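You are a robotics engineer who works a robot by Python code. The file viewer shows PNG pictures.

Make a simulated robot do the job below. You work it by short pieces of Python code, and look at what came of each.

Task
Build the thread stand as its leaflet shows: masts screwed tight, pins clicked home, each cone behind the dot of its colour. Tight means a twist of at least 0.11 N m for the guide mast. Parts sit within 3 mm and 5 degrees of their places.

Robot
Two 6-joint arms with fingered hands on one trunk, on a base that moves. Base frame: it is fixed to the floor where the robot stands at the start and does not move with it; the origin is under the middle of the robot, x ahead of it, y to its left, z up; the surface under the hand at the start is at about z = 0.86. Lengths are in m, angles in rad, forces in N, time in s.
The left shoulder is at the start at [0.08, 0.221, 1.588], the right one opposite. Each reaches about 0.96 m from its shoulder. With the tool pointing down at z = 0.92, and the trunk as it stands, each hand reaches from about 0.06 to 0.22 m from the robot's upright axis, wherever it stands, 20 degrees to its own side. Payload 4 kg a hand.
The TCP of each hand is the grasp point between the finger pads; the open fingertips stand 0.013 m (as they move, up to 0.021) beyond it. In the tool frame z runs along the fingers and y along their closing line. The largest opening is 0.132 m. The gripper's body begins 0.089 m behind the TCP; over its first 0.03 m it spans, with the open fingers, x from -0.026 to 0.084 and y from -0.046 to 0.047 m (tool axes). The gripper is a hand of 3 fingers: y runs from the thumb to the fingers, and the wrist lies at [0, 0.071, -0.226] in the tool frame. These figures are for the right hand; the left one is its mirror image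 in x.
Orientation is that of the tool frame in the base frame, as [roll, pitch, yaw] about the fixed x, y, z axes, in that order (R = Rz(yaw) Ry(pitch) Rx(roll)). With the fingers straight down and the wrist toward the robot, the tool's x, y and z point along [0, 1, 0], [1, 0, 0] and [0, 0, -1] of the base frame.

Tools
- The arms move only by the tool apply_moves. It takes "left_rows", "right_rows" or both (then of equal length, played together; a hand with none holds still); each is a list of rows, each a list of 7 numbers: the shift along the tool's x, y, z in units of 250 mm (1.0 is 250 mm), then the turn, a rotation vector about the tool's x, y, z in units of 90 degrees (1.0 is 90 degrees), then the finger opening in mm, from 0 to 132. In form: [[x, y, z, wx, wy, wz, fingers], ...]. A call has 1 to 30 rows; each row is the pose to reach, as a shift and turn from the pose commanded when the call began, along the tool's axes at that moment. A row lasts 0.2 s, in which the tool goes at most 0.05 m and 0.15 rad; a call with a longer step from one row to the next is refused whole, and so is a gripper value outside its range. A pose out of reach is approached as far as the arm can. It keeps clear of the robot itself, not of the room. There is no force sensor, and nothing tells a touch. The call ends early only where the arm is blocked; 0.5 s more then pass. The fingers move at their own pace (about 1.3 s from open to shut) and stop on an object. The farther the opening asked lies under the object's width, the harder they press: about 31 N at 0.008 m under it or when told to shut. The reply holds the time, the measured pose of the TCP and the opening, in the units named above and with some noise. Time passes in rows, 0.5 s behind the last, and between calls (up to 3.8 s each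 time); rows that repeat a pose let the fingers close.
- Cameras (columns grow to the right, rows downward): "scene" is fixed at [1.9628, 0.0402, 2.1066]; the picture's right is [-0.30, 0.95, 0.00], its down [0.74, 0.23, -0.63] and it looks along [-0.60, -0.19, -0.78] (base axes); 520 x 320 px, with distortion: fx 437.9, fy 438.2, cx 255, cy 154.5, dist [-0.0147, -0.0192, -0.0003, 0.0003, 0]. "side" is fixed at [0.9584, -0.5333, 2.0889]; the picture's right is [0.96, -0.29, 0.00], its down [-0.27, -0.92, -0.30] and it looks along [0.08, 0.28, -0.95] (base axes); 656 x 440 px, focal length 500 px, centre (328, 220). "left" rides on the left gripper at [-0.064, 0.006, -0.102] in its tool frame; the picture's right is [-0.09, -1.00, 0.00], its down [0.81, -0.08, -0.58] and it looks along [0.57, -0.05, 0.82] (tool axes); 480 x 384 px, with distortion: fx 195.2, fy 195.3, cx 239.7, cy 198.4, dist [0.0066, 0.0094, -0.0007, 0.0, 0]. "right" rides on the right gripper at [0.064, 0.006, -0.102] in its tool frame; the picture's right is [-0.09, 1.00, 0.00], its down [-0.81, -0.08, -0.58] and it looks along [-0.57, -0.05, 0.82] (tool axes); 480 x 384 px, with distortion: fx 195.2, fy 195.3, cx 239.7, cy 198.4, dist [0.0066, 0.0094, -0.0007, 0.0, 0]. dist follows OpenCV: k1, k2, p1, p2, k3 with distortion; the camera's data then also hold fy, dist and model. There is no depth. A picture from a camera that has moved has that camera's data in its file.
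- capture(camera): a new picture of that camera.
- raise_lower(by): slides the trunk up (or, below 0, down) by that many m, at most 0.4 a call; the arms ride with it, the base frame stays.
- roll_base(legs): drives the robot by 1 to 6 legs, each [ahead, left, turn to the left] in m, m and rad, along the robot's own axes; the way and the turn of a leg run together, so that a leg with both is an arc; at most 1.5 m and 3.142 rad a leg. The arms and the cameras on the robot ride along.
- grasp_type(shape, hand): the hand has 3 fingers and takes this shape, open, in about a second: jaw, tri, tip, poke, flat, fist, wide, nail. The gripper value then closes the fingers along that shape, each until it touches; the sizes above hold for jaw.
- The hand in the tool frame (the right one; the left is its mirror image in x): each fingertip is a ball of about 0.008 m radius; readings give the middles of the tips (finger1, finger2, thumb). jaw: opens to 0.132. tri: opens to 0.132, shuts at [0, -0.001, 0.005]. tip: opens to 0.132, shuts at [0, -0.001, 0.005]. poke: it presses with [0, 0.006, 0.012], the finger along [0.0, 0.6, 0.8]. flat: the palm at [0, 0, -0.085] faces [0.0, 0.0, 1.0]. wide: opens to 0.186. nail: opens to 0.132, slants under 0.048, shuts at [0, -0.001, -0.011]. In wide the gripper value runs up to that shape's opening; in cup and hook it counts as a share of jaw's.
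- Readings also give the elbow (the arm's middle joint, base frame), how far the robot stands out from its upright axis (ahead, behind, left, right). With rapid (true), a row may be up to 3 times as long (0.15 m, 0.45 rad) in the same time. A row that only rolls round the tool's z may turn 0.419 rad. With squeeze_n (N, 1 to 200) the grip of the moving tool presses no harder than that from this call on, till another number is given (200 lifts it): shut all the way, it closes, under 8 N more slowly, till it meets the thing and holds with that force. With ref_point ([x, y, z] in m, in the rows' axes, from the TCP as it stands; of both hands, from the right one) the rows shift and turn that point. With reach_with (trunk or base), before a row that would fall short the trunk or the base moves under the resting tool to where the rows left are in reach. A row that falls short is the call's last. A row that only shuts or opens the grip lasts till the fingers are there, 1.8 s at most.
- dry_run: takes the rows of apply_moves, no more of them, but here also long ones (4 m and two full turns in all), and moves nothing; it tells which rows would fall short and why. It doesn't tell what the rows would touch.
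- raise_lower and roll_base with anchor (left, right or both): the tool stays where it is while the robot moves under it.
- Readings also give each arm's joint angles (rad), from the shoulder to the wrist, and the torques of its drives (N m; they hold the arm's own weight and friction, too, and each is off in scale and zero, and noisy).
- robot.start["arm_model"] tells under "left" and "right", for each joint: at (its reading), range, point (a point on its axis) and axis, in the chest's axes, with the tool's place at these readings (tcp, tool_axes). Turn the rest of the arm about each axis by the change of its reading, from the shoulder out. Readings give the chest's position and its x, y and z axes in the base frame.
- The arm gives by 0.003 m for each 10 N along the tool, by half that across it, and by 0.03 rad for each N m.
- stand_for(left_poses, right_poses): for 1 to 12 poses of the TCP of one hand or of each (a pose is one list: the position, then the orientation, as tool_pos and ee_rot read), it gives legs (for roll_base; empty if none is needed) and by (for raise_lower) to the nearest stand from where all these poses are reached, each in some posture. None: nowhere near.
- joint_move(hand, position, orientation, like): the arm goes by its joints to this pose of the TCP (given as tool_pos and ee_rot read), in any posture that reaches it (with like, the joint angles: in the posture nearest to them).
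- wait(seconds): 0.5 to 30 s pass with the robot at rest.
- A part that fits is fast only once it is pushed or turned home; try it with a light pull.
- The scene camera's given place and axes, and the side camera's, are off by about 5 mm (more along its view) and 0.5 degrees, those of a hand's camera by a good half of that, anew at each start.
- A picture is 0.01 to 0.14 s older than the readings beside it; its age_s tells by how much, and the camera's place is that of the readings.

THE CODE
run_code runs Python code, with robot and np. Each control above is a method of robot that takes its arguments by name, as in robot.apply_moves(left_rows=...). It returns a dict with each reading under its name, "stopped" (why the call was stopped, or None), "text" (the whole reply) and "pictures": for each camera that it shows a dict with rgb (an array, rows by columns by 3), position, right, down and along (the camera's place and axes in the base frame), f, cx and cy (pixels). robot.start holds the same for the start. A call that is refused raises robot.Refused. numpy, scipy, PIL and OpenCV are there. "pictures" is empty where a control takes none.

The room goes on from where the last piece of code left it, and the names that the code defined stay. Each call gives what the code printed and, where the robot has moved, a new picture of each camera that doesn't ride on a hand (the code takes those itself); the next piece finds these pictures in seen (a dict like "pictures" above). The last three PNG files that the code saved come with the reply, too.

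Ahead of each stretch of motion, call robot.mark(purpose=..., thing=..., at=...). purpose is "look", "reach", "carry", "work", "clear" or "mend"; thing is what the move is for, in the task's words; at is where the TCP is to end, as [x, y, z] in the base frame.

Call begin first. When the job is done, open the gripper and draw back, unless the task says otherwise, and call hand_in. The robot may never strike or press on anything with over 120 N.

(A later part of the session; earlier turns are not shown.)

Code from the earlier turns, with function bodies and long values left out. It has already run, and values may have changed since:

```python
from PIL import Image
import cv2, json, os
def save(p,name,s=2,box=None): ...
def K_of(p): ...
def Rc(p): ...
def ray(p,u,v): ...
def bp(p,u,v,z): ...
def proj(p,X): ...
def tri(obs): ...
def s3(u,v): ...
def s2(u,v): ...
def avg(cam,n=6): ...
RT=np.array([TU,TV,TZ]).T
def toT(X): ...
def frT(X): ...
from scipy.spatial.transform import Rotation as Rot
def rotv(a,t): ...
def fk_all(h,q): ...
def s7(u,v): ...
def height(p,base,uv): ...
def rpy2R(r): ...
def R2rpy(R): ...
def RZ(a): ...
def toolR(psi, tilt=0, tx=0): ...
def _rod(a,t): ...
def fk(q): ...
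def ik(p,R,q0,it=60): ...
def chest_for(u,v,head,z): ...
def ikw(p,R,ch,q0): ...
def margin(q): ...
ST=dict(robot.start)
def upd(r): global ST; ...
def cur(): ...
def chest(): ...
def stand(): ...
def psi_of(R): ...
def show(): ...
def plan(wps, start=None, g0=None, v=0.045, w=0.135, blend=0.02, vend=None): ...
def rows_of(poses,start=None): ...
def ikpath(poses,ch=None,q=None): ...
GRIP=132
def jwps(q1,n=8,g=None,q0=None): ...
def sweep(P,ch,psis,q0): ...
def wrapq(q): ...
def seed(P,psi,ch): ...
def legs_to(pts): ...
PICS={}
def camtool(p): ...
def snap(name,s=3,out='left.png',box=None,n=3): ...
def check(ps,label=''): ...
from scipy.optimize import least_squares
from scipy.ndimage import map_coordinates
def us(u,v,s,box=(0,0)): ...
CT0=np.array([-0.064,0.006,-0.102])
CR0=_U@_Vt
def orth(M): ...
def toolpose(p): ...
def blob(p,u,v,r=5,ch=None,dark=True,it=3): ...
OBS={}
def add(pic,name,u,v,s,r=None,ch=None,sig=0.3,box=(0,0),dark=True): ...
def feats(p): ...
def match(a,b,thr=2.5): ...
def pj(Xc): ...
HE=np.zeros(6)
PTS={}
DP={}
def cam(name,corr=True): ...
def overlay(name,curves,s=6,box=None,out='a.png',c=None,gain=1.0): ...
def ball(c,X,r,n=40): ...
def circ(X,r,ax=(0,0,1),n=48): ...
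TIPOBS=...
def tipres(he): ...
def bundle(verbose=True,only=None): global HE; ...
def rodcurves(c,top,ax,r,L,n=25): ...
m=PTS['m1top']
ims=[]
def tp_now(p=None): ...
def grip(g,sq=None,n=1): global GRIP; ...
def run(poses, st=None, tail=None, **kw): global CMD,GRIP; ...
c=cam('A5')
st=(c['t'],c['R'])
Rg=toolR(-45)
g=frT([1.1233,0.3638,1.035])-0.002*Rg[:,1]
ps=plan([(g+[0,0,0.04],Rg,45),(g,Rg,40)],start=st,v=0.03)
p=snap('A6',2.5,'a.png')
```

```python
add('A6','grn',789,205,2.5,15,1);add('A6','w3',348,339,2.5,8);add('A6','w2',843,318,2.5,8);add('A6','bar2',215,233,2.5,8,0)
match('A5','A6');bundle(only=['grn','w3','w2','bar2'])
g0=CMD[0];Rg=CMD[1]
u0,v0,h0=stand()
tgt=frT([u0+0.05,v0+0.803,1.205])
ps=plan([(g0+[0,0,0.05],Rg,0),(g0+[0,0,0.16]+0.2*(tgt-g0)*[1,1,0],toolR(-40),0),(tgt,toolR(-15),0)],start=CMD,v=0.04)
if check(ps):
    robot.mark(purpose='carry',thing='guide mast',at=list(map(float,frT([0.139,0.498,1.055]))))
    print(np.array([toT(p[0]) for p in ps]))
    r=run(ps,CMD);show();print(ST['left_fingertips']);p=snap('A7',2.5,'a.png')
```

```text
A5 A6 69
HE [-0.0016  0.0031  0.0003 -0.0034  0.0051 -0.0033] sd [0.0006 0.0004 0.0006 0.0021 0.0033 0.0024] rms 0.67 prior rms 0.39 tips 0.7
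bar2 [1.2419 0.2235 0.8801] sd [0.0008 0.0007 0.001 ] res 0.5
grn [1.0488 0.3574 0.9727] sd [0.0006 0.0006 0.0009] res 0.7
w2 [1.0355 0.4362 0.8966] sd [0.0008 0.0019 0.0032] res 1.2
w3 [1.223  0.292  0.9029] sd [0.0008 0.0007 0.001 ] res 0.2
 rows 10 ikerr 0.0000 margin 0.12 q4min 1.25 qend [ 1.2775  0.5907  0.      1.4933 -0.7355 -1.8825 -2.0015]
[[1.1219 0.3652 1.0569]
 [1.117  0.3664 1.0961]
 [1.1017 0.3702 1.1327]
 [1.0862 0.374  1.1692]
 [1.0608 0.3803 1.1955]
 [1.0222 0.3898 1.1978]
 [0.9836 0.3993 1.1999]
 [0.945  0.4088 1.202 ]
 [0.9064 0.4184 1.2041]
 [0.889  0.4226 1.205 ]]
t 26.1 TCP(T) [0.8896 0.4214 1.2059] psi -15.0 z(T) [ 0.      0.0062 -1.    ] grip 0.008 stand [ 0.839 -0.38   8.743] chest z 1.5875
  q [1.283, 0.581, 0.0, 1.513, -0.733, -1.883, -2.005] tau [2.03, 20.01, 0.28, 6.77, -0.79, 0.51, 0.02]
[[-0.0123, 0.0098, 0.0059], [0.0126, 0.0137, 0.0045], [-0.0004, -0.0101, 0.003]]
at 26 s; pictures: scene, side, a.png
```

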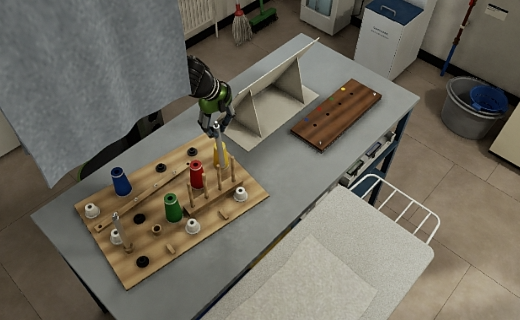

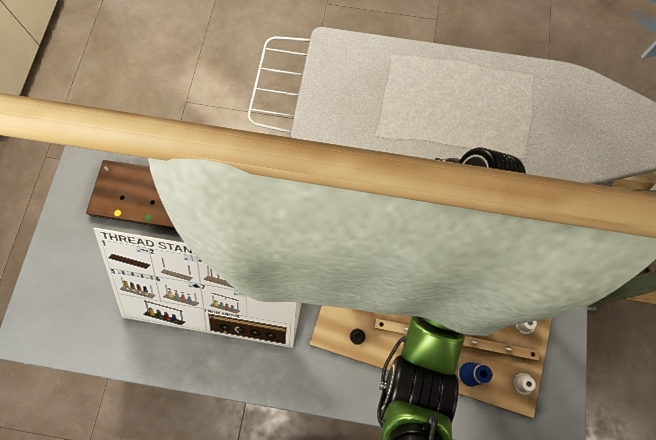

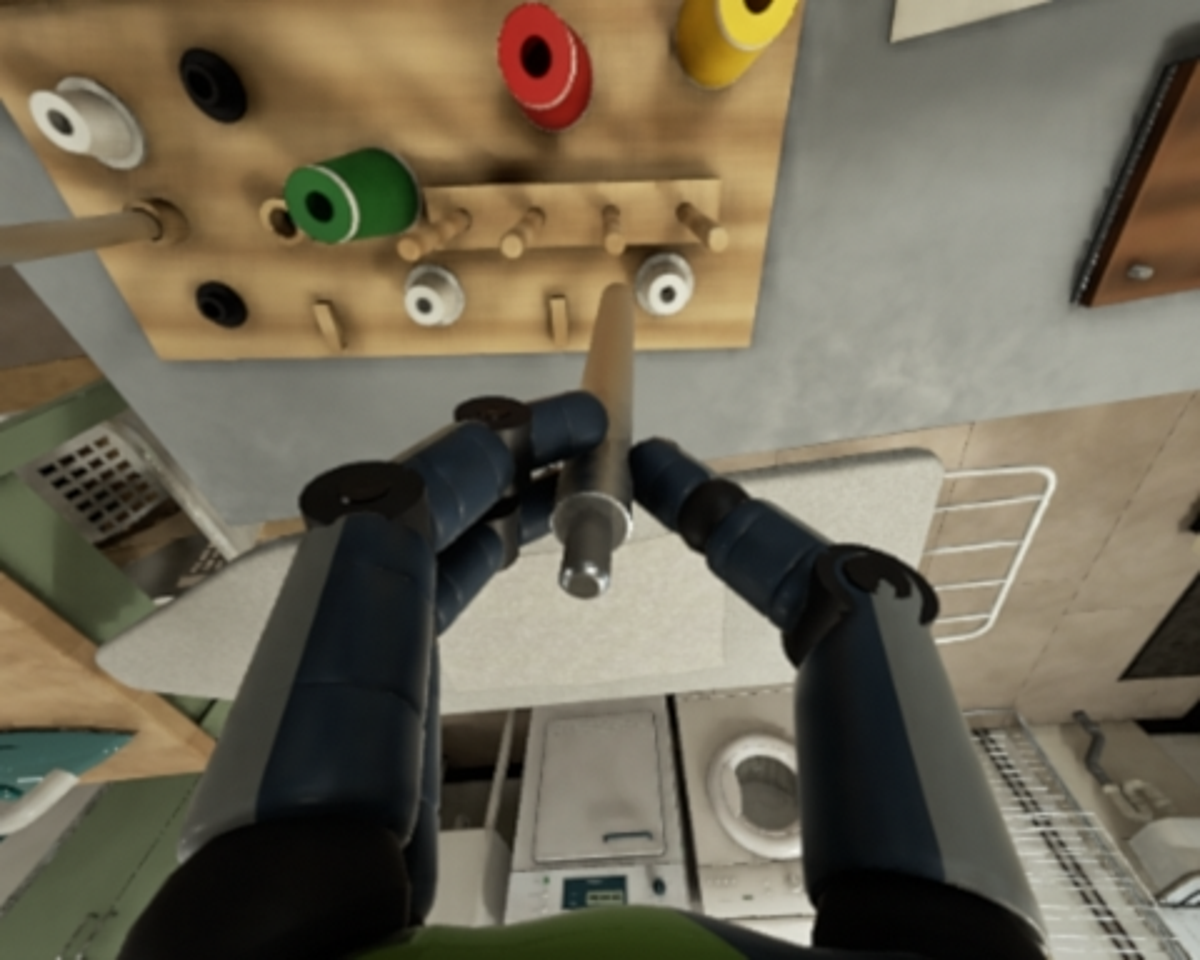

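```python
def drive(pts,**kw):
    global CMD
    x0,y0,a0=ST['robot x, y, heading']
    r=upd(robot.roll_base(legs=legs_to(pts),**kw));CMD=cur()
    if 'bump' in r['text']: print(r['text'])
    return r
drive([(0.10,-0.32,8.5)]);show();p=snap('B1',2.5,'a.png')
add('A7','grn',320,206,2.5,8,1);add('A7','w3',59,122,2.5,7);add('A7','w2',425,305,2.5,4.5);add('A7','w1',668,294,2.5,4.5)
add('A7','red',536,56,2.5,11,0);add('A3','red',1366,349,3,14,0)
add('A7','p4top',409,249,2.5,sig=.7);add('A7','p3top',511,246,2.5,sig=.7);add('A7','p2top',613,243,2.5,sig=.7);add('A7','p1top',717,238,2.5,sig=.7);add('A7','trc',160,360,2.5,sig=.7)
bundle()
```

```text
t 30.7 TCP(T) [0.1484 0.4797 1.2048] psi -15.4 z(T) [ 0.0009  0.0049 -1.    ] grip 0.0082 stand [ 0.088 -0.317  8.571] chest z 1.5871
  q [1.283, 0.579, 0.0, 1.515, -0.731, -1.881, -2.005] tau [1.2, 20.08, -0.3, 7.01, -0.82, 0.48, 0.03]
HE [-0.0015  0.003   0.0005 -0.0037  0.0055 -0.0021] sd [0.0005 0.0004 0.0005 0.0017 0.0026 0.0018] rms 0.67 prior rms 0.38 tips 0.7
bar2 [1.2417 0.2236 0.8805] sd [0.0008 0.0006 0.0008] res 0.5
grn [1.0492 0.3573 0.9733] sd [0.0005 0.0005 0.0007] res 0.7
m1sh [1.1233 0.3636 1.0524] sd [0.0008 0.0007 0.0011] res 0.6
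m1top [1.124  0.364  1.0692] sd [0.0008 0.0007 0.0011] res 0.2
m2top [1.2226 0.3497 1.0679] sd [0.0031 0.0017 0.0019] res 0.2
p3top [0.9355 0.3896 1.0171] sd [0.0008 0.0009 0.0012] res 0.8
p4top [0.9899 0.3822 1.0166] sd [0.0007 0.0008 0.0011] res 0.5
red [0.9085 0.3148 0.973 ] sd [0.0006 0.0006 0.0007] res 0.0
trc [1.3045 0.4476 0.868 ] sd [0.0022 0.0011 0.0022] res 0.9
w2 [1.037 0.433 0.903] sd [0.0007 0.0007 0.0012] res 2.1
w3 [1.223  0.2921 0.9032] sd [0.0007 0.0006 0.0009] res 0.3
w4 [1.2272 0.1547 0.903 ] sd [0.0008 0.001  0.0017] res 0.5
at 31 s; pictures: scene, side, a.png
```

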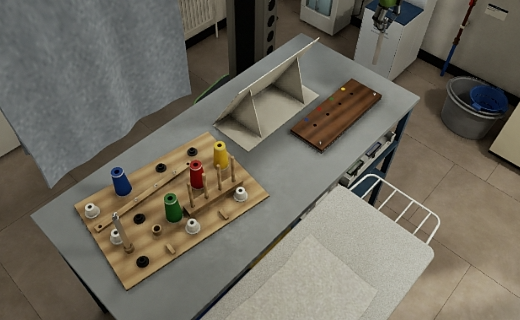

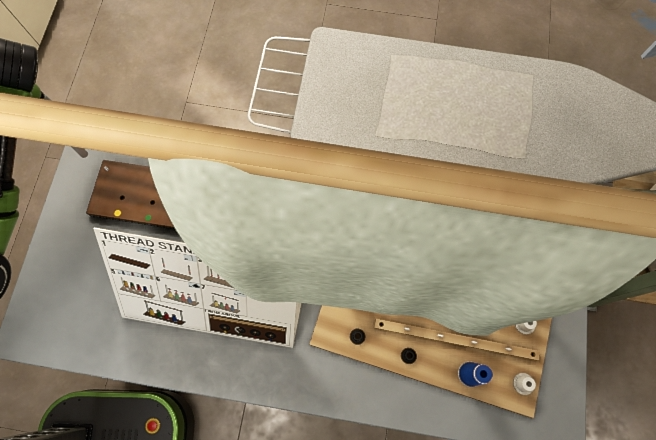

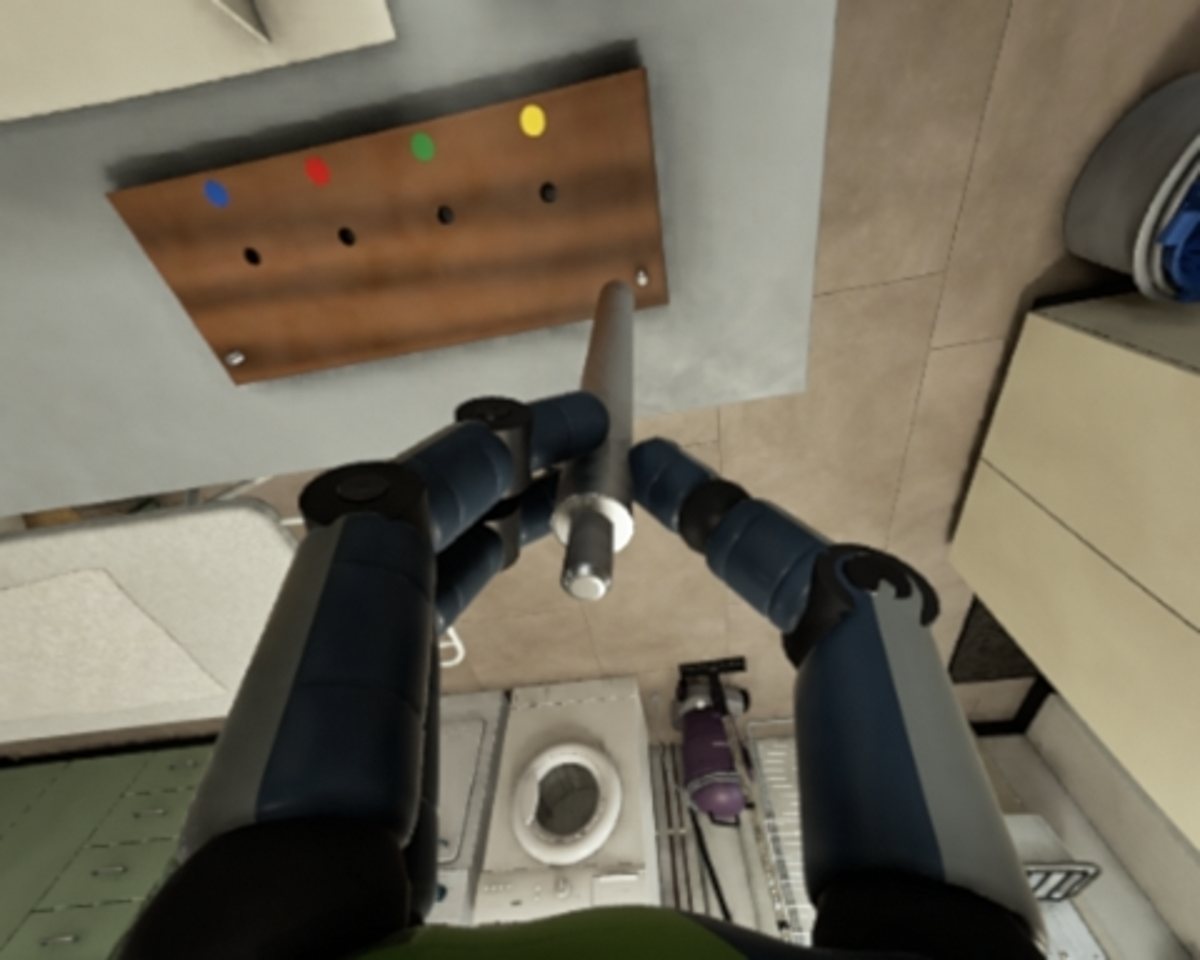

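```python
def toolcam(name):
    q=dict(PICS[name]);Rk=Rot.from_rotvec(HE[3:]).as_matrix()@CR0
    q.update(position=CT0+HE[:3],right=Rk[:,0],down=Rk[:,1],along=Rk[:,2],t=np.zeros(3),R=np.eye(3));return q
def fproj(c,X): return pj((X-c['position'])@Rc(c))
def edgefit(c,model,x0,sig,mask=None,rng=(2.5,1.5,1.0,1.0),minG=4,se=0.3):
    # model(x)-> list of (points Nx3, tangents Nx3); fits to colour edges along the picture normals
    im=c['rgb'].astype(float);x0=np.array(x0,float);sig=np.array(sig,float);x=x0.copy()
    def uvn(x):
        m=model(x);P_=np.vstack([a for a,_ in m]);T_=np.vstack([b for _,b in m]);uv=fproj(c,P_);t=fproj(c,P_+1e-4*T_)-uv;t/=np.linalg.norm(t,axis=1,keepdims=True)+1e-12
        return uv,np.c_[-t[:,1],t[:,0]]
    for R_ in rng:
        uv,n=uvn(x);s=np.arange(-R_-.5,R_+.51,.125);pts=uv[:,None,:]+s[None,:,None]*n[:,None,:]
        val=np.stack([map_coordinates(im[...,k],[pts[...,1],pts[...,0]],order=3,mode='nearest') for k in range(3)],-1)
        G=np.linalg.norm(val[:,8:]-val[:,:-8],axis=-1);ss=s[4:-4];j=G.argmax(1);gm=G.max(1)
        ok=(gm>minG)&(j>0)&(j<len(ss)-1)&(uv[:,0]>2)&(uv[:,0]<477)&(uv[:,1]>2)&(uv[:,1]<381)
        if mask is not None: ok&=mask(uv)
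        tg=uv+ss[j][:,None]*n;w=np.minimum(1,gm/25)*ok
        def res(y):
            u2,_=uvn(x0+y*sig);e=((u2-tg)*n).sum(1)*w/se;e=e/(1+e*e/3)**.25;return np.r_[e,y]
        o=least_squares(res,(x-x0)/sig,diff_step=None,x_scale=1.0);x=x0+o.x*sig
    u2,_=uvn(x);e=((u2-tg)*n).sum(1)[ok];sd=np.sqrt(np.diag(np.linalg.inv(o.jac.T@o.jac)))*sig
    return x,sd,(int(ok.sum()),len(ok),round(float(np.sqrt(np.mean(e**2))),2) if ok.any() else None)
def frame(c,X,ax):
    d=X-c['position'];dp=d-(d@ax)*ax;D_=np.linalg.norm(dp);e1=dp/D_;return e1,np.cross(ax,e1),D_
def arc(c,X,ax,r,a0=0,a1=360,n=24):
    # angle 0 = side facing the camera
    ax=np.array(ax,float);X=np.array(X,float);e1,e2,_=frame(c,X,ax);t=np.radians(a0+(a1-a0)*(np.arange(n)+.5)/n)[:,None]
    return X+r*(-e1*np.cos(t)+e2*np.sin(t)),e1*np.sin(t)+e2*np.cos(t)
def sides(c,X,ax,r,s0,s1,n=20,r1=None,which=(1,-1)):
    ax=np.array(ax,float);X=np.array(X,float);e1,e2,D_=frame(c,X,ax);s=np.linspace(s0,s1,n)[:,None];out=[]
    r1=r if r1 is None else r1;k=(r1-r)/(s1-s0);rs=r+k*(s-s0);sc=(c['position']-X)@ax;ca=np.clip((r+k*(sc-s0))/D_,-.999,.999);sa=np.sqrt(1-ca*ca)
    for sg in which:
        dirn=-e1*ca+sg*e2*sa;out.append((X+ax*s+rs*dirn,np.tile(ax+k*dirn,(n,1))))
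    return out
def axof(a,b): v=np.array([a,b,1.]);return v/np.linalg.norm(v)
def mastmodel(c):
    def m(x):
        X=x[:3];ax=axof(x[3],x[4]);r,L,rp,hp=x[5:9]
        return sides(c,X,ax,r,0.06,L-0.003,25)+sides(c,X,ax,r,0.004,0.05,10,which=(1,-1))+[arc(c,X+ax*L,ax,r,-75,75,10),arc(c,X,ax,r,-130,130,20)]+sides(c,X,ax,rp,-hp+.002,-0.004,5)+[arc(c,X-ax*hp,ax,rp,100,260,8)]
    return m
def notfinger(c):
    im=c['rgb'].astype(float);f=(im[...,2]>im[...,0]+3)&(im.mean(2)<95)|(im.mean(2)<22);f=cv2.dilate(f.astype(np.uint8),np.ones((5,5)))
    return lambda uv: f[np.clip(uv[:,1].round().astype(int),0,383),np.clip(uv[:,0].round().astype(int),0,479)]==0
def fitmast(nm,x0=None,out='a.png',sig=None):
    c=toolcam(nm);x0=[0.001,0.005,-0.0165,0,-0.04,0.008,0.18,0.0045,0.017] if x0 is None else x0
    x,sd,info=edgefit(c,mastmodel(c),x0,sig or [.001,.003,.0015,.05,.05,.0006,.0007,.0005,.001],notfinger(c),rng=(4,2.5,1.5,1,1))
    ax=axof(x[3],x[4]);print(nm,x,info,'\n   sd',sd,'tip',x[:3]+ax*x[6])
    return x,overlay(nm,[a for a,_ in mastmodel(c)(x)],7,(210,100,270,250),out,c=c)
x1,i1=fitmast('A7',out=None);x2,i2=fitmast('B1',out=None)
Image.fromarray(np.hstack([i1,i2])).save('a.png')
def cblob(p,u,v,r):
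    im=p['rgb'].astype(float)
    for _ in range(3):
        yy,xx=np.mgrid[-r:r+.01:.25,-r:r+.01:.25];val=np.stack([map_coordinates(im[...,k],[v+yy,u+xx],order=1,mode='nearest') for k in range(3)],-1);rr=np.hypot(xx,yy)
        a=np.median(val[rr<r*.3],0);b=np.median(val[(rr>r*.85)&(rr<r)],0);t=(val-b)@(a-b)/((a-b)@(a-b))
        w=np.clip((t-.5)/.4+.5,0,1)*(rr<r);u+=(w*xx).sum()/w.sum();v+=(w*yy).sum()/w.sum()
    return u,v
def addc(pic,name,u,v,s,r,sig=0.25,box=(0,0)):
    uv=us(u,v,s,box);uv2=cblob(PICS[pic],*uv,r)
    if np.hypot(uv2[0]-uv[0],uv2[1]-uv[1])>2: print('far',pic,name,uv,uv2)
    OBS[(pic,name)]=(*uv2,sig)
for n,(u,v) in dict(dy=(532,120),dg=(422,146),dr=(317,170),db=(216,193)).items(): addc('B1',n,u,v,2.5,9)
for n,(u,v) in dict(h1=(548,192),h2=(445,214),h3=(346,236),h4=(252,256)).items(): addc('B1',n,u,v,2.5,6.5)
c=cam('B1')
for z in (0.878,0.882): print(np.array([toT(bp(c,*OBS[('B1',n)][:2],z)) for n in ['dy','dg','dr','db','h1','h2','h3','h4']]))
print(toT(bp(c,*us(642,276,2.5),0.886)),toT(bp(c,*us(235,358,2.5),0.886)))
save(PICS['B1'],'b.png',10,(225,90,285,135))
```

```text
A7 [ 0.001   0.0052 -0.0178 -0.0234 -0.0532  0.0087  0.1801  0.0049  0.0172] (90, 118, 0.22) 
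   sd [0.0007 0.0001 0.0009 0.0025 0.0005 0.0001 0.0007 0.0001 0.0002] tip [-0.0032 -0.0044  0.162 ]
B1 [ 0.0009  0.005  -0.0187 -0.0294 -0.0475  0.0088  0.1802  0.0048  0.0162] (93, 118, 0.26) 
   sd [0.0007 0.0001 0.0009 0.0025 0.0005 0.0001 0.0007 0.0001 0.0002] tip [-0.0044 -0.0036  0.1612]
[[0.1852 0.3926 0.878 ]
 [0.2658 0.3934 0.878 ]
 [0.3466 0.3945 0.878 ]
 [0.427  0.3954 0.878 ]
 [0.1848 0.4349 0.878 ]
 [0.2654 0.4353 0.878 ]
 [0.346  0.4364 0.878 ]
 [0.4263 0.4373 0.878 ]]
[[0.1848 0.3928 0.882 ]
 [0.2646 0.3936 0.882 ]
 [0.3446 0.3947 0.882 ]
 [0.4243 0.3955 0.882 ]
 [0.1844 0.4347 0.882 ]
 [0.2642 0.4351 0.882 ]
 [0.3441 0.4362 0.882 ]
 [0.4236 0.4371 0.882 ]]
[0.123  0.5025 0.886 ] [0.4832 0.5083 0.886 ]
at 31 s; pictures: a.png, b.png
```

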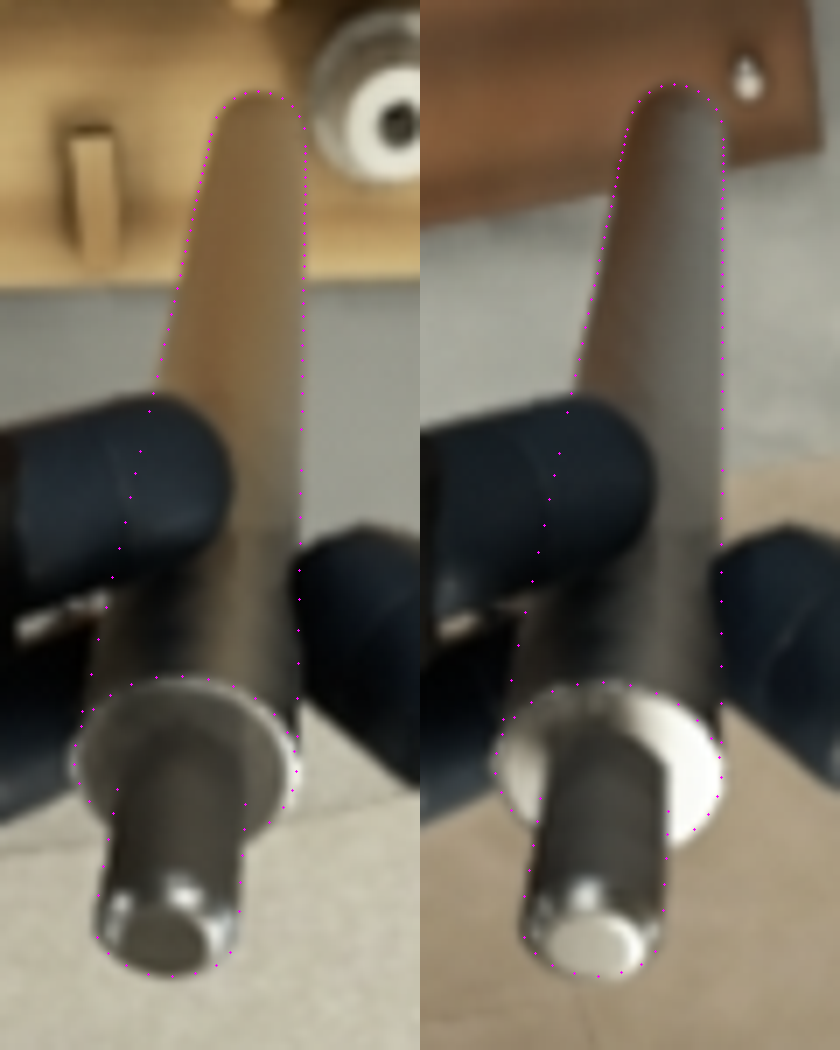

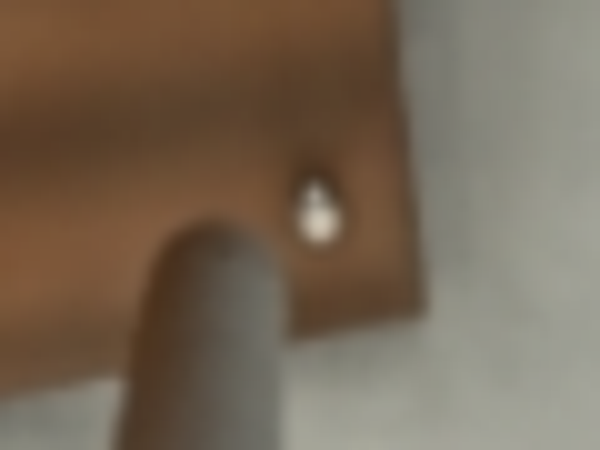

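```python
def align(ax):
    z=np.array([0,0,1.]);v=np.cross(ax,z);s=np.linalg.norm(v)
    return np.eye(3) if s<1e-9 else rotv(v,np.arctan2(s,ax@z))
def pose_for(Xw,psi,tip,ax):
    R=toolR(psi)@align(ax);return np.array(Xw)-R@tip,R
def est(name=None):
    # best estimate of the present tool pose
    if name: c=cam(name);return c['t'],c['R']
    return cur()
MX=x2;ax=axof(*MX[3:5]);tip=MX[:3]+ax*MX[6]
st=est('B1')
for psi in (45,40,35,30):
    ps=plan([(*pose_for(frT([0.123,0.5025,0.927]),psi,tip,ax),0)],start=st,v=0.035,w=0.12);check(ps,psi)
ch=chest();q=ikpath(ps)[0][-1]
for psi in range(50,-100,-10):
    q,e=ikw(*pose_for(frT([0.123,0.5025,0.887]),psi,tip,ax),ch,q);print(psi,q,round(e,4),round(margin(q),2))
```

```text
45 rows 10 ikerr 0.0000 margin -0.06 q4min 0.88 qend [ 1.3711  0.7443  0.      0.881  -0.5036 -2.0675 -0.8645]
40 rows 10 ikerr 0.0000 margin -0.03 q4min 0.91 qend [ 1.3662  0.7281  0.      0.9102 -0.5395 -2.0381 -0.9524]
35 rows 9 ikerr 0.0000 margin -0.00 q4min 0.94 qend [ 1.3618  0.7116  0.      0.94   -0.5709 -2.0059 -1.0384]
30 rows 8 ikerr 0.0000 margin 0.03 q4min 0.97 qend [ 1.3579  0.6947  0.      0.9701 -0.5978 -1.9713 -1.1223]
50 [ 1.3766  0.7881  0.      0.6829 -0.4332 -1.9664 -0.7063] 0.0 0.04
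40 [ 1.3664  0.7483  0.      0.7565 -0.5104 -1.9224 -0.8796] 0.0 0.08
30 [ 1.3581  0.7083  0.      0.8291 -0.5723 -1.8649 -1.0476] 0.0 0.14
20 [ 1.3521  0.6688  0.      0.8995 -0.6174 -1.7963 -1.2102] 0.0 0.21
10 [ 1.3487  0.6304  0.      0.9667 -0.645  -1.7186 -1.3682] 0.0 0.29
0 [ 1.3481  0.5938  0.      1.0297 -0.6548 -1.6345 -1.5236] 0.0 0.37
-10 [ 1.3504  0.5593  0.      1.0877 -0.6466 -1.5465 -1.6786] 0.0 0.46
-20 [ 1.3558  0.5278  0.      1.14   -0.6203 -1.4573 -1.8359] 0.0 0.51
-30 [ 1.3641  0.4997  0.      1.1859 -0.5756 -1.3697 -1.9984] 0.0 0.5
-40 [ 1.3753  0.4755  0.      1.2248 -0.5121 -1.287  -2.1689] 0.0 0.49
-50 [ 1.3891  0.4559  0.      1.256  -0.4296 -1.2129 -2.3498] 0.0 0.48
-60 [ 1.4049  0.4413  0.      1.279  -0.3289 -1.1511 -2.5425] 0.0 0.46
-70 [ 1.4222  0.4319  0.      1.2937 -0.2123 -1.1057 -2.7465] 0.0 0.26
-80 [ 1.4404  0.4281  0.      1.2996 -0.0845 -1.08   -2.9591] 0.0 0.04
-90 [ 1.4588  0.43    0.      1.2968  0.0481 -1.076  -3.1754] 0.0 -0.17
at 31 s; pictures: none, as the robot has not moved
```

```python
ps=plan([(*pose_for(frT([0.123,0.5025,0.927]),27,tip,ax),0)],start=st,v=0.035,w=0.12)
if check(ps):
    r=run(ps,st);show();p=snap('B2',2.5,'b.png',n=4)
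    c=cam('B2');c1=cam('B1')
    def track(nm,names,src,rr={'d':12,'h':8},z=0.881):
        c=cam(nm)
        for n in names:
            X=PTS[n] if n in PTS else bp(cam(src),*OBS[(src,n)][:2],z)
            uv=proj(c,X);dist=np.linalg.norm(X-c['position']);Xc=(X-c['position'])@Rc(c)
            r_=(0.008 if n[0]=='d' else 0.006)*195/Xc[2]*1.25+2.5
            if r_<uv[0]<479-r_ and r_<uv[1]<383-r_:
                u2=cblob(PICS[nm],*uv,r_);d=np.array(u2)-uv;print(n,np.round(d,2),end='; ')
                if np.abs(d).max()<3: OBS[(nm,n)]=(*u2,.25)
        print()
    track('B2',['dy','dg','dr','db','h1','h2','h3','h4'],'B1')
    MX,im=fitmast('B2',MX,out='a.png')
```

```text
rows 8 ikerr 0.0000 margin 0.06 q4min 0.99 qend [ 1.3559  0.6845  0.      0.9883 -0.6117 -1.9495 -1.1718]
t 32.9 TCP(T) [0.1207 0.5019 1.0884] psi 26.9 z(T) [ 0.0297  0.0488 -0.9984] grip 0.0082 stand [ 0.088 -0.317  8.571] chest z 1.587
  q [1.363, 0.684, 0.0, 0.991, -0.609, -1.946, -1.178] tau [2.72, 23.19, -0.31, 6.31, -0.62, 0.01, -0.04]
h1 [-1.4  -2.15]; 
B2 [ 0.0011  0.0051 -0.0191 -0.0372 -0.0482  0.0087  0.1802  0.0048  0.0161] (94, 118, 0.27) 
   sd [0.0006 0.0001 0.0008 0.0024 0.0005 0.0001 0.0007 0.0001 0.0002] tip [-0.0056 -0.0036  0.1608]
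at 33 s; pictures: scene, side, b.png, a.png
```

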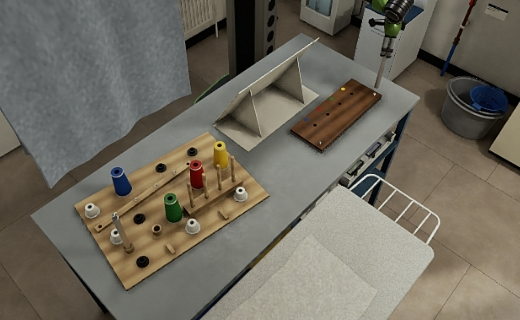

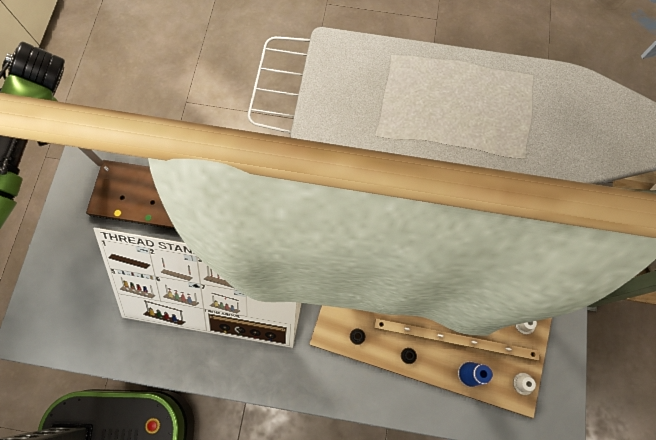

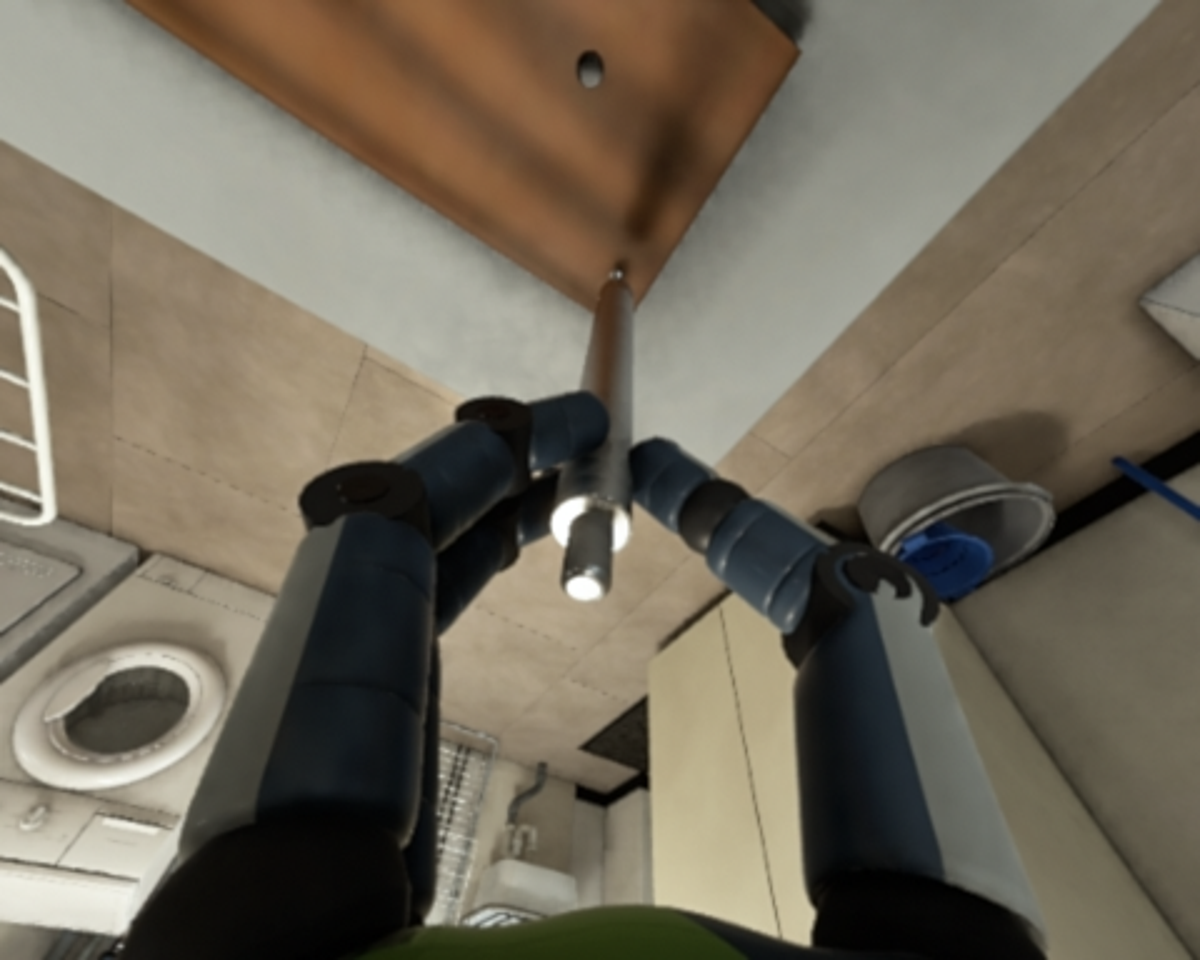

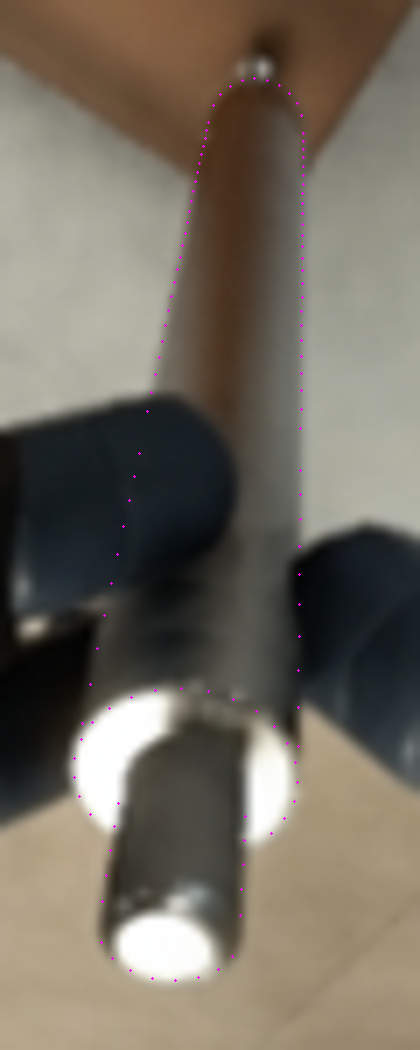

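```python
def holefit(nm,n,X,r,sig=.25,show_=False):
    c=cam(nm);X=np.array(X)
    def m(x): return [arc(c,[x[0],x[1],X[2]],[0,0,-1],x[2],0,360,24)]
    x,sd,info=edgefit(c,m,[X[0],X[1],r],[.004,.004,.0006],rng=(3,2,1,1))
    uv=proj(c,[x[0],x[1],X[2]])
    if n: OBS[(nm,n)]=(*uv,sig)
    return np.array([x[0],x[1],X[2]]),x[2],info
X=bp(cam('B2'),*us(590,69,2.5),0.881);o=holefit('B2','h1',X,0.006);print(toT(o[0]),o[1:])
for n in ['h1','h2','h3','h4']:
    o=holefit('B1',n,bp(cam('B1'),*OBS[('B1',n)][:2],0.881),0.006);print(n,toT(o[0]),o[1:])
add('B1','bc1',643,68,2.5,sig=.6);add('B2','bc1',801,51,2.5,sig=.6)
match('B1','B2');bundle(only=['h1','bc1'])
a=np.array(Image.fromarray(PICS['B1']['rgb']).crop((243,97,273,127)).resize((600,600),Image.BICUBIC))
b=np.array(Image.fromarray(PICS['B2']['rgb']).crop((232,95,262,125)).resize((600,600),Image.BICUBIC))
D2=avg('side',5)
d=np.array(Image.fromarray(D2['rgb'].astype(np.uint8)).crop((72,135,122,185)).resize((600,600),Image.BICUBIC))
e=np.array(Image.fromarray(PICS['A7']['rgb']).crop((441,94,471,124)).resize((600,600),Image.BICUBIC))
Image.fromarray(np.vstack([np.hstack([a,b]),np.hstack([d,e])])).save('a.png')
```

```text
[0.1856 0.4358 0.881 ] (np.float64(0.006320138467261493), (23, 24, 0.27))
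h1 [0.1841 0.4351 0.881 ] (np.float64(0.006237047672055077), (24, 24, 0.15))
h2 [0.2641 0.4356 0.881 ] (np.float64(0.0060651064721621295), (24, 24, 0.1))
h3 [0.3444 0.4366 0.881 ] (np.float64(0.005951435905143842), (24, 24, 0.08))
h4 [0.4242 0.4374 0.881 ] (np.float64(0.005732556753112681), (24, 24, 0.1))
B1 B2 11
HE [-0.0017  0.003   0.0006 -0.0032  0.0076 -0.0019] sd [0.0005 0.0004 0.0005 0.0015 0.0023 0.0018] rms 0.66 prior rms 0.41 tips 0.7
bc1 [0.1075 0.3815 0.8881] sd [0.0017 0.0011 0.0082] res 0.3
h1 [0.1845 0.436  0.8846] sd [0.0014 0.0009 0.0125] res 0.6
at 33 s; pictures: a.png
```

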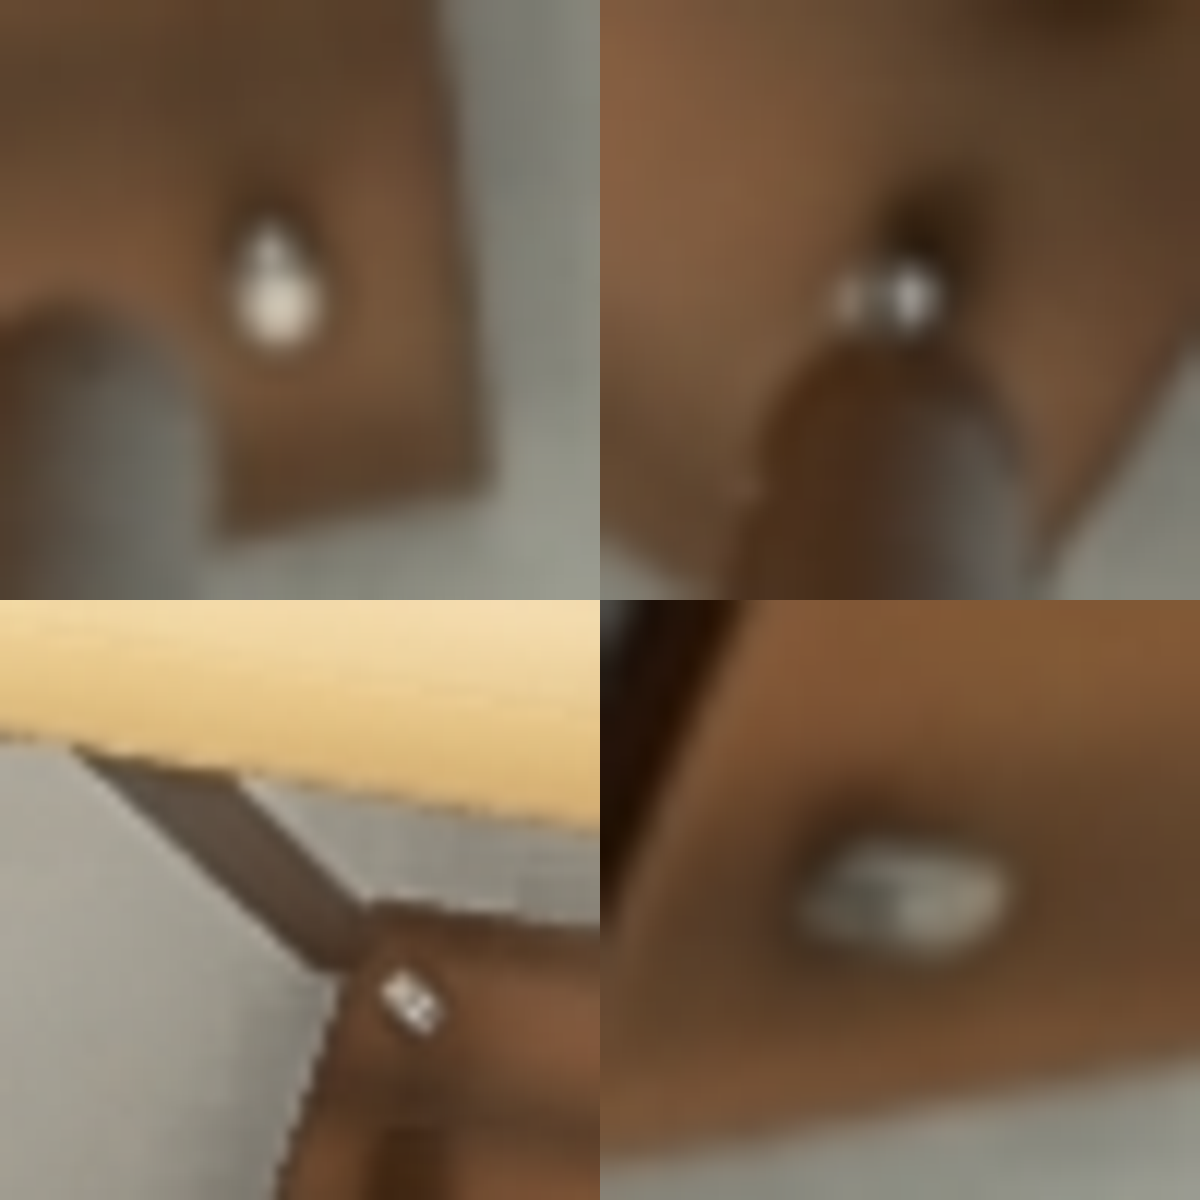

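```python
add('B1','s1',278,303,20,box=(243,97),sig=.35);add('B2','s1',288,298,20,box=(232,95),sig=.5)
add('A7','s2',345,305,20,box=(441,94),sig=.6)
a=np.array(Image.fromarray(PICS['B1']['rgb']).crop((79,128,109,158)).resize((600,600),Image.BICUBIC));Image.fromarray(a).save('a.png')
for z in (0.889,0.892,0.895): print(z,toT(bp(cam('B1'),*OBS[('B1','s1')][:2],z)),toT(bp(cam('B2'),*OBS[('B2','s1')][:2],z)),toT(bp(cam('A7'),*OBS[('A7','s2')][:2],z)))
print('s2 base',toT(bp(cam('A7'),*us(250,300,20,(441,94)),0.881)))
MX,im=fitmast('B2',MX,out=None);ax=axof(*MX[3:5]);tip=MX[:3]+ax*MX[6];c=cam('B2');tw=c['t']+c['R']@tip
print('tip',toT(tw),'axis',RT.T@c['R']@ax)
# side view: offset of the stud, then the mast's foot
sw=frT([0.1235,0.5025,0.892]);off=np.array(us(400,392,12,(72,135)))-proj(D2,sw);print(off)
print('foot predicted in crop',(proj(D2,tw)+off-[72,135]+.5)*12,(proj(D2,tw+c['R']@ax*-0.05)+off-[72,135]+.5)*12,'stud base',(proj(D2,sw-[0,0,.011])+off-[72,135]+.5)*12)
```

```text
0.889 [0.1241 0.5059 0.889 ] [0.1261 0.5022 0.889 ] [0.4813 0.5098 0.889 ]
0.892 [0.1242 0.5052 0.892 ] [0.1264 0.5016 0.892 ] [0.4842 0.5087 0.892 ]
0.895 [0.1243 0.5046 0.895 ] [0.1267 0.501  0.895 ] [0.487  0.5076 0.895 ]
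s2 base [0.4825 0.5106 0.881 ]
B2 [ 0.0011  0.0051 -0.0191 -0.0351 -0.0487  0.0087  0.1802  0.0048  0.0161] (93, 118, 0.27) 
   sd [0.0006 0.0001 0.0008 0.0024 0.0005 0.0001 0.0007 0.0001 0.0002] tip [-0.0052 -0.0037  0.1608]
tip [0.1241 0.503  0.927 ] axis [ 0.001  -0.0047 -1.    ]
[-2.3526 -1.0183]
foot predicted in crop [333.6646 324.8355] [226.9263 223.3427] stud base [421.8209 412.4977]
at 33 s; pictures: a.png
```

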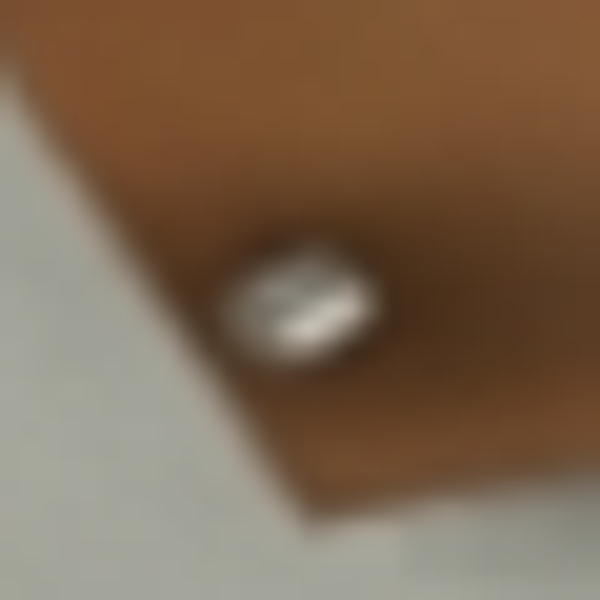

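```python
del OBS[('B2','s1')]
st=est('B2');dl=RT@np.array([0.0001,0.0023,0])
ps=[(st[0]+dl*f+[0,0,dz],st[1],0) for f,dz in [(0.7,-0.012),(1,-0.025),(1,-0.032),(1,-0.036),(1,-0.039)]]
r=run(ps,st);show();p=snap('B3',2.5,None,n=4);print(ST['left_fingertips'])
print('cmd',toT(CMD[0]),'meas',toT(toolpose(p)[0]))
MX3,im=fitmast('B3',MX,out=None)
D3=avg('side',4)
d=np.array(Image.fromarray(D3['rgb'].astype(np.uint8)).crop((72,135,122,185)).resize((600,600),Image.BICUBIC))
b=np.array(Image.fromarray(p['rgb']).crop((215,85,275,145)).resize((600,600),Image.BICUBIC))
Image.fromarray(np.hstack([b,d])).save('a.png')
c=cam('B3');print('tip',toT(c['t']+c['R']@(MX3[:3]+axof(*MX3[3:5])*MX3[6])))
```

```text
t 34.1 TCP(T) [0.1206 0.5014 1.0534] psi 27.0 z(T) [ 0.0269  0.0497 -0.9984] grip 0.0083 stand [ 0.088 -0.317  8.571] chest z 1.5875
  q [1.361, 0.705, 0.0, 0.846, -0.585, -1.845, -1.103] tau [1.4, 19.91, -0.58, 4.86, -0.2, 0.64, 0.12]
[[-0.0119, 0.0113, 0.0039], [0.012, 0.0127, 0.0041], [-0.0006, -0.0111, 0.0038]]
cmd [0.1205 0.5038 1.0489] meas [0.1209 0.5014 1.0531]
B3 [ 0.0012  0.0049 -0.0191 -0.0415 -0.0512  0.0088  0.1802  0.0048  0.016 ] (85, 118, 0.27) 
   sd [0.0007 0.0001 0.0008 0.0028 0.0005 0.0001 0.0007 0.0001 0.0002] tip [-0.0062 -0.0043  0.1607]
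tip [0.1244 0.502  0.8923]
at 34 s; pictures: scene, side, a.png
```

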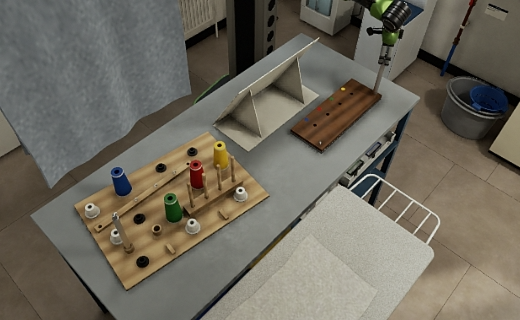

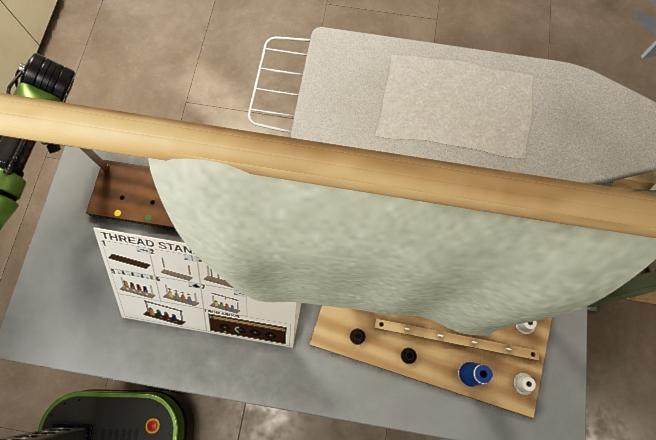

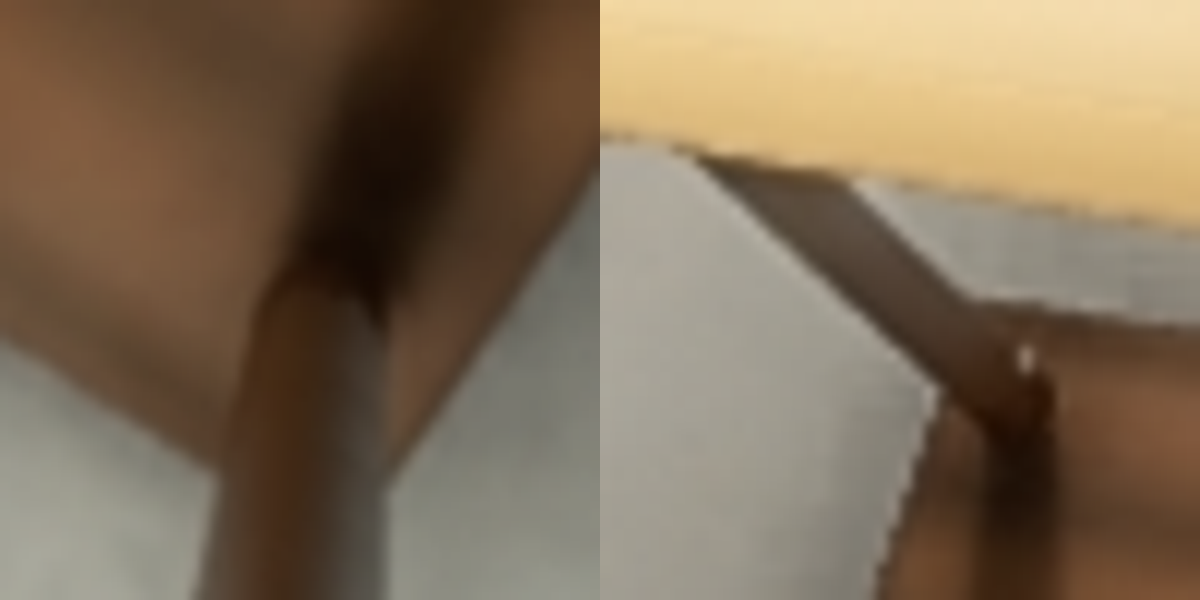

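```python
ZB=0.881
def bpt(x,a,b,z=None):
    # board frame: origin at the middle of the hole row; x=(u,v,theta)
    a=np.asarray(a,float);b=np.asarray(b,float);c_,s_=np.cos(x[2]),np.sin(x[2])
    return frT(np.stack([x[0]+c_*a-s_*b,x[1]+s_*a+c_*b,np.zeros_like(a+b)+(ZB if z is None else z)],-1))
def boardmodel(c,holes=(0,1,2,3),dots=(0,1,2,3),edges='fblr'):
    def m(x):
        hl,yb,yf,yd=x[3:7];z=x[7];out=[];ea=bpt(x,1,0)-bpt(x,0,0);eb=bpt(x,0,1)-bpt(x,0,0)
        s=np.linspace(-1,1,40)*.97;t=np.linspace(0.03,.97,20)
        if 'b' in edges: out.append((bpt(x,s*hl,yb+0*s,z),np.tile(ea,(40,1))))
        if 'f' in edges: out.append((bpt(x,s*hl,yf+0*s,z),np.tile(ea,(40,1))))
        if 'l' in edges: out.append((bpt(x,-hl+0*t,yf+(yb-yf)*t,z),np.tile(eb,(20,1))))
        if 'r' in edges: out.append((bpt(x,hl+0*t,yf+(yb-yf)*t,z),np.tile(eb,(20,1))))
        for i in holes: out.append(arc(c,bpt(x,-0.12+0.08*i,0,z),[0,0,-1],0.006,0,360,16))
        for i in dots: out.append(arc(c,bpt(x,-0.12+0.08*i,yd,z),[0,0,-1],0.008,0,360,16))
        return out
    return m
BX=np.array([0.3043,0.4362,0.0095,0.2,0.09,-0.058,-0.042,0.881])
c=cam('B1');x,sd,info=edgefit(c,boardmodel(c),BX,[.003,.003,.01,.003,.003,.003,.001,.002],notfinger(c),rng=(3,2,1,1));print(x,sd,info);BX=x
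def toB(X,x): 
    d=toT(X)-[x[0],x[1],0];c_,s_=np.cos(x[2]),np.sin(x[2]);return np.array([c_*d[0]+s_*d[1],-s_*d[0]+c_*d[1],d[2]])
print('stud in board frame',toB(bp(c,*OBS[('B1','s1')][:2],x[7]+0.011),x))
im1=overlay('B1',[a for a,_ in boardmodel(c)(x)],4,(30,15,290,165),None)
def fitboard(nm,x0,sig=(.003,.003,.01),zs=0.0005,**kw):
    c=cam(nm);x,sd,info=edgefit(c,boardmodel(c,**kw),x0,list(sig)+[1e-5]*4+[zs],notfinger(c),rng=(4,2.5,1.5,1,1));print(nm,'board',x[[0,1,2,7]],'sd',sd[:3],info);return x
for nm,M in (('B2',MX),('B3',MX3)):
    x=fitboard(nm,BX,edges='bl');c=cam(nm);print('  tip in board frame',toB(c['t']+c['R']@(M[:3]+axof(*M[3:5])*M[6]),x))
im2=overlay('B3',[a for a,_ in boardmodel(c)(x)],4,(100,0,360,150),None)
Image.fromarray(np.vstack([im1,im2])).save('a.png')
```

```text
[ 0.3047  0.4376  0.0103  0.1999  0.0947 -0.0553 -0.0425  0.8809] [0.0002 0.0003 0.0005 0.0003 0.0003 0.0003 0.0003 0.0006] (163, 248, 0.18)
stud in board frame [-0.1798  0.0696  0.8919]
B2 board [0.3048 0.4377 0.0125 0.8809] sd [0.0001 0.0001 0.001 ] (54, 188, 0.25)
  tip in board frame [-0.1799  0.0676  0.927 ]
B3 board [0.3041 0.436  0.0101 0.8814] sd [0.0001 0.0001 0.0009] (50, 188, 0.21)
  tip in board frame [-0.1791  0.0678  0.8923]
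at 34 s; pictures: a.png
```

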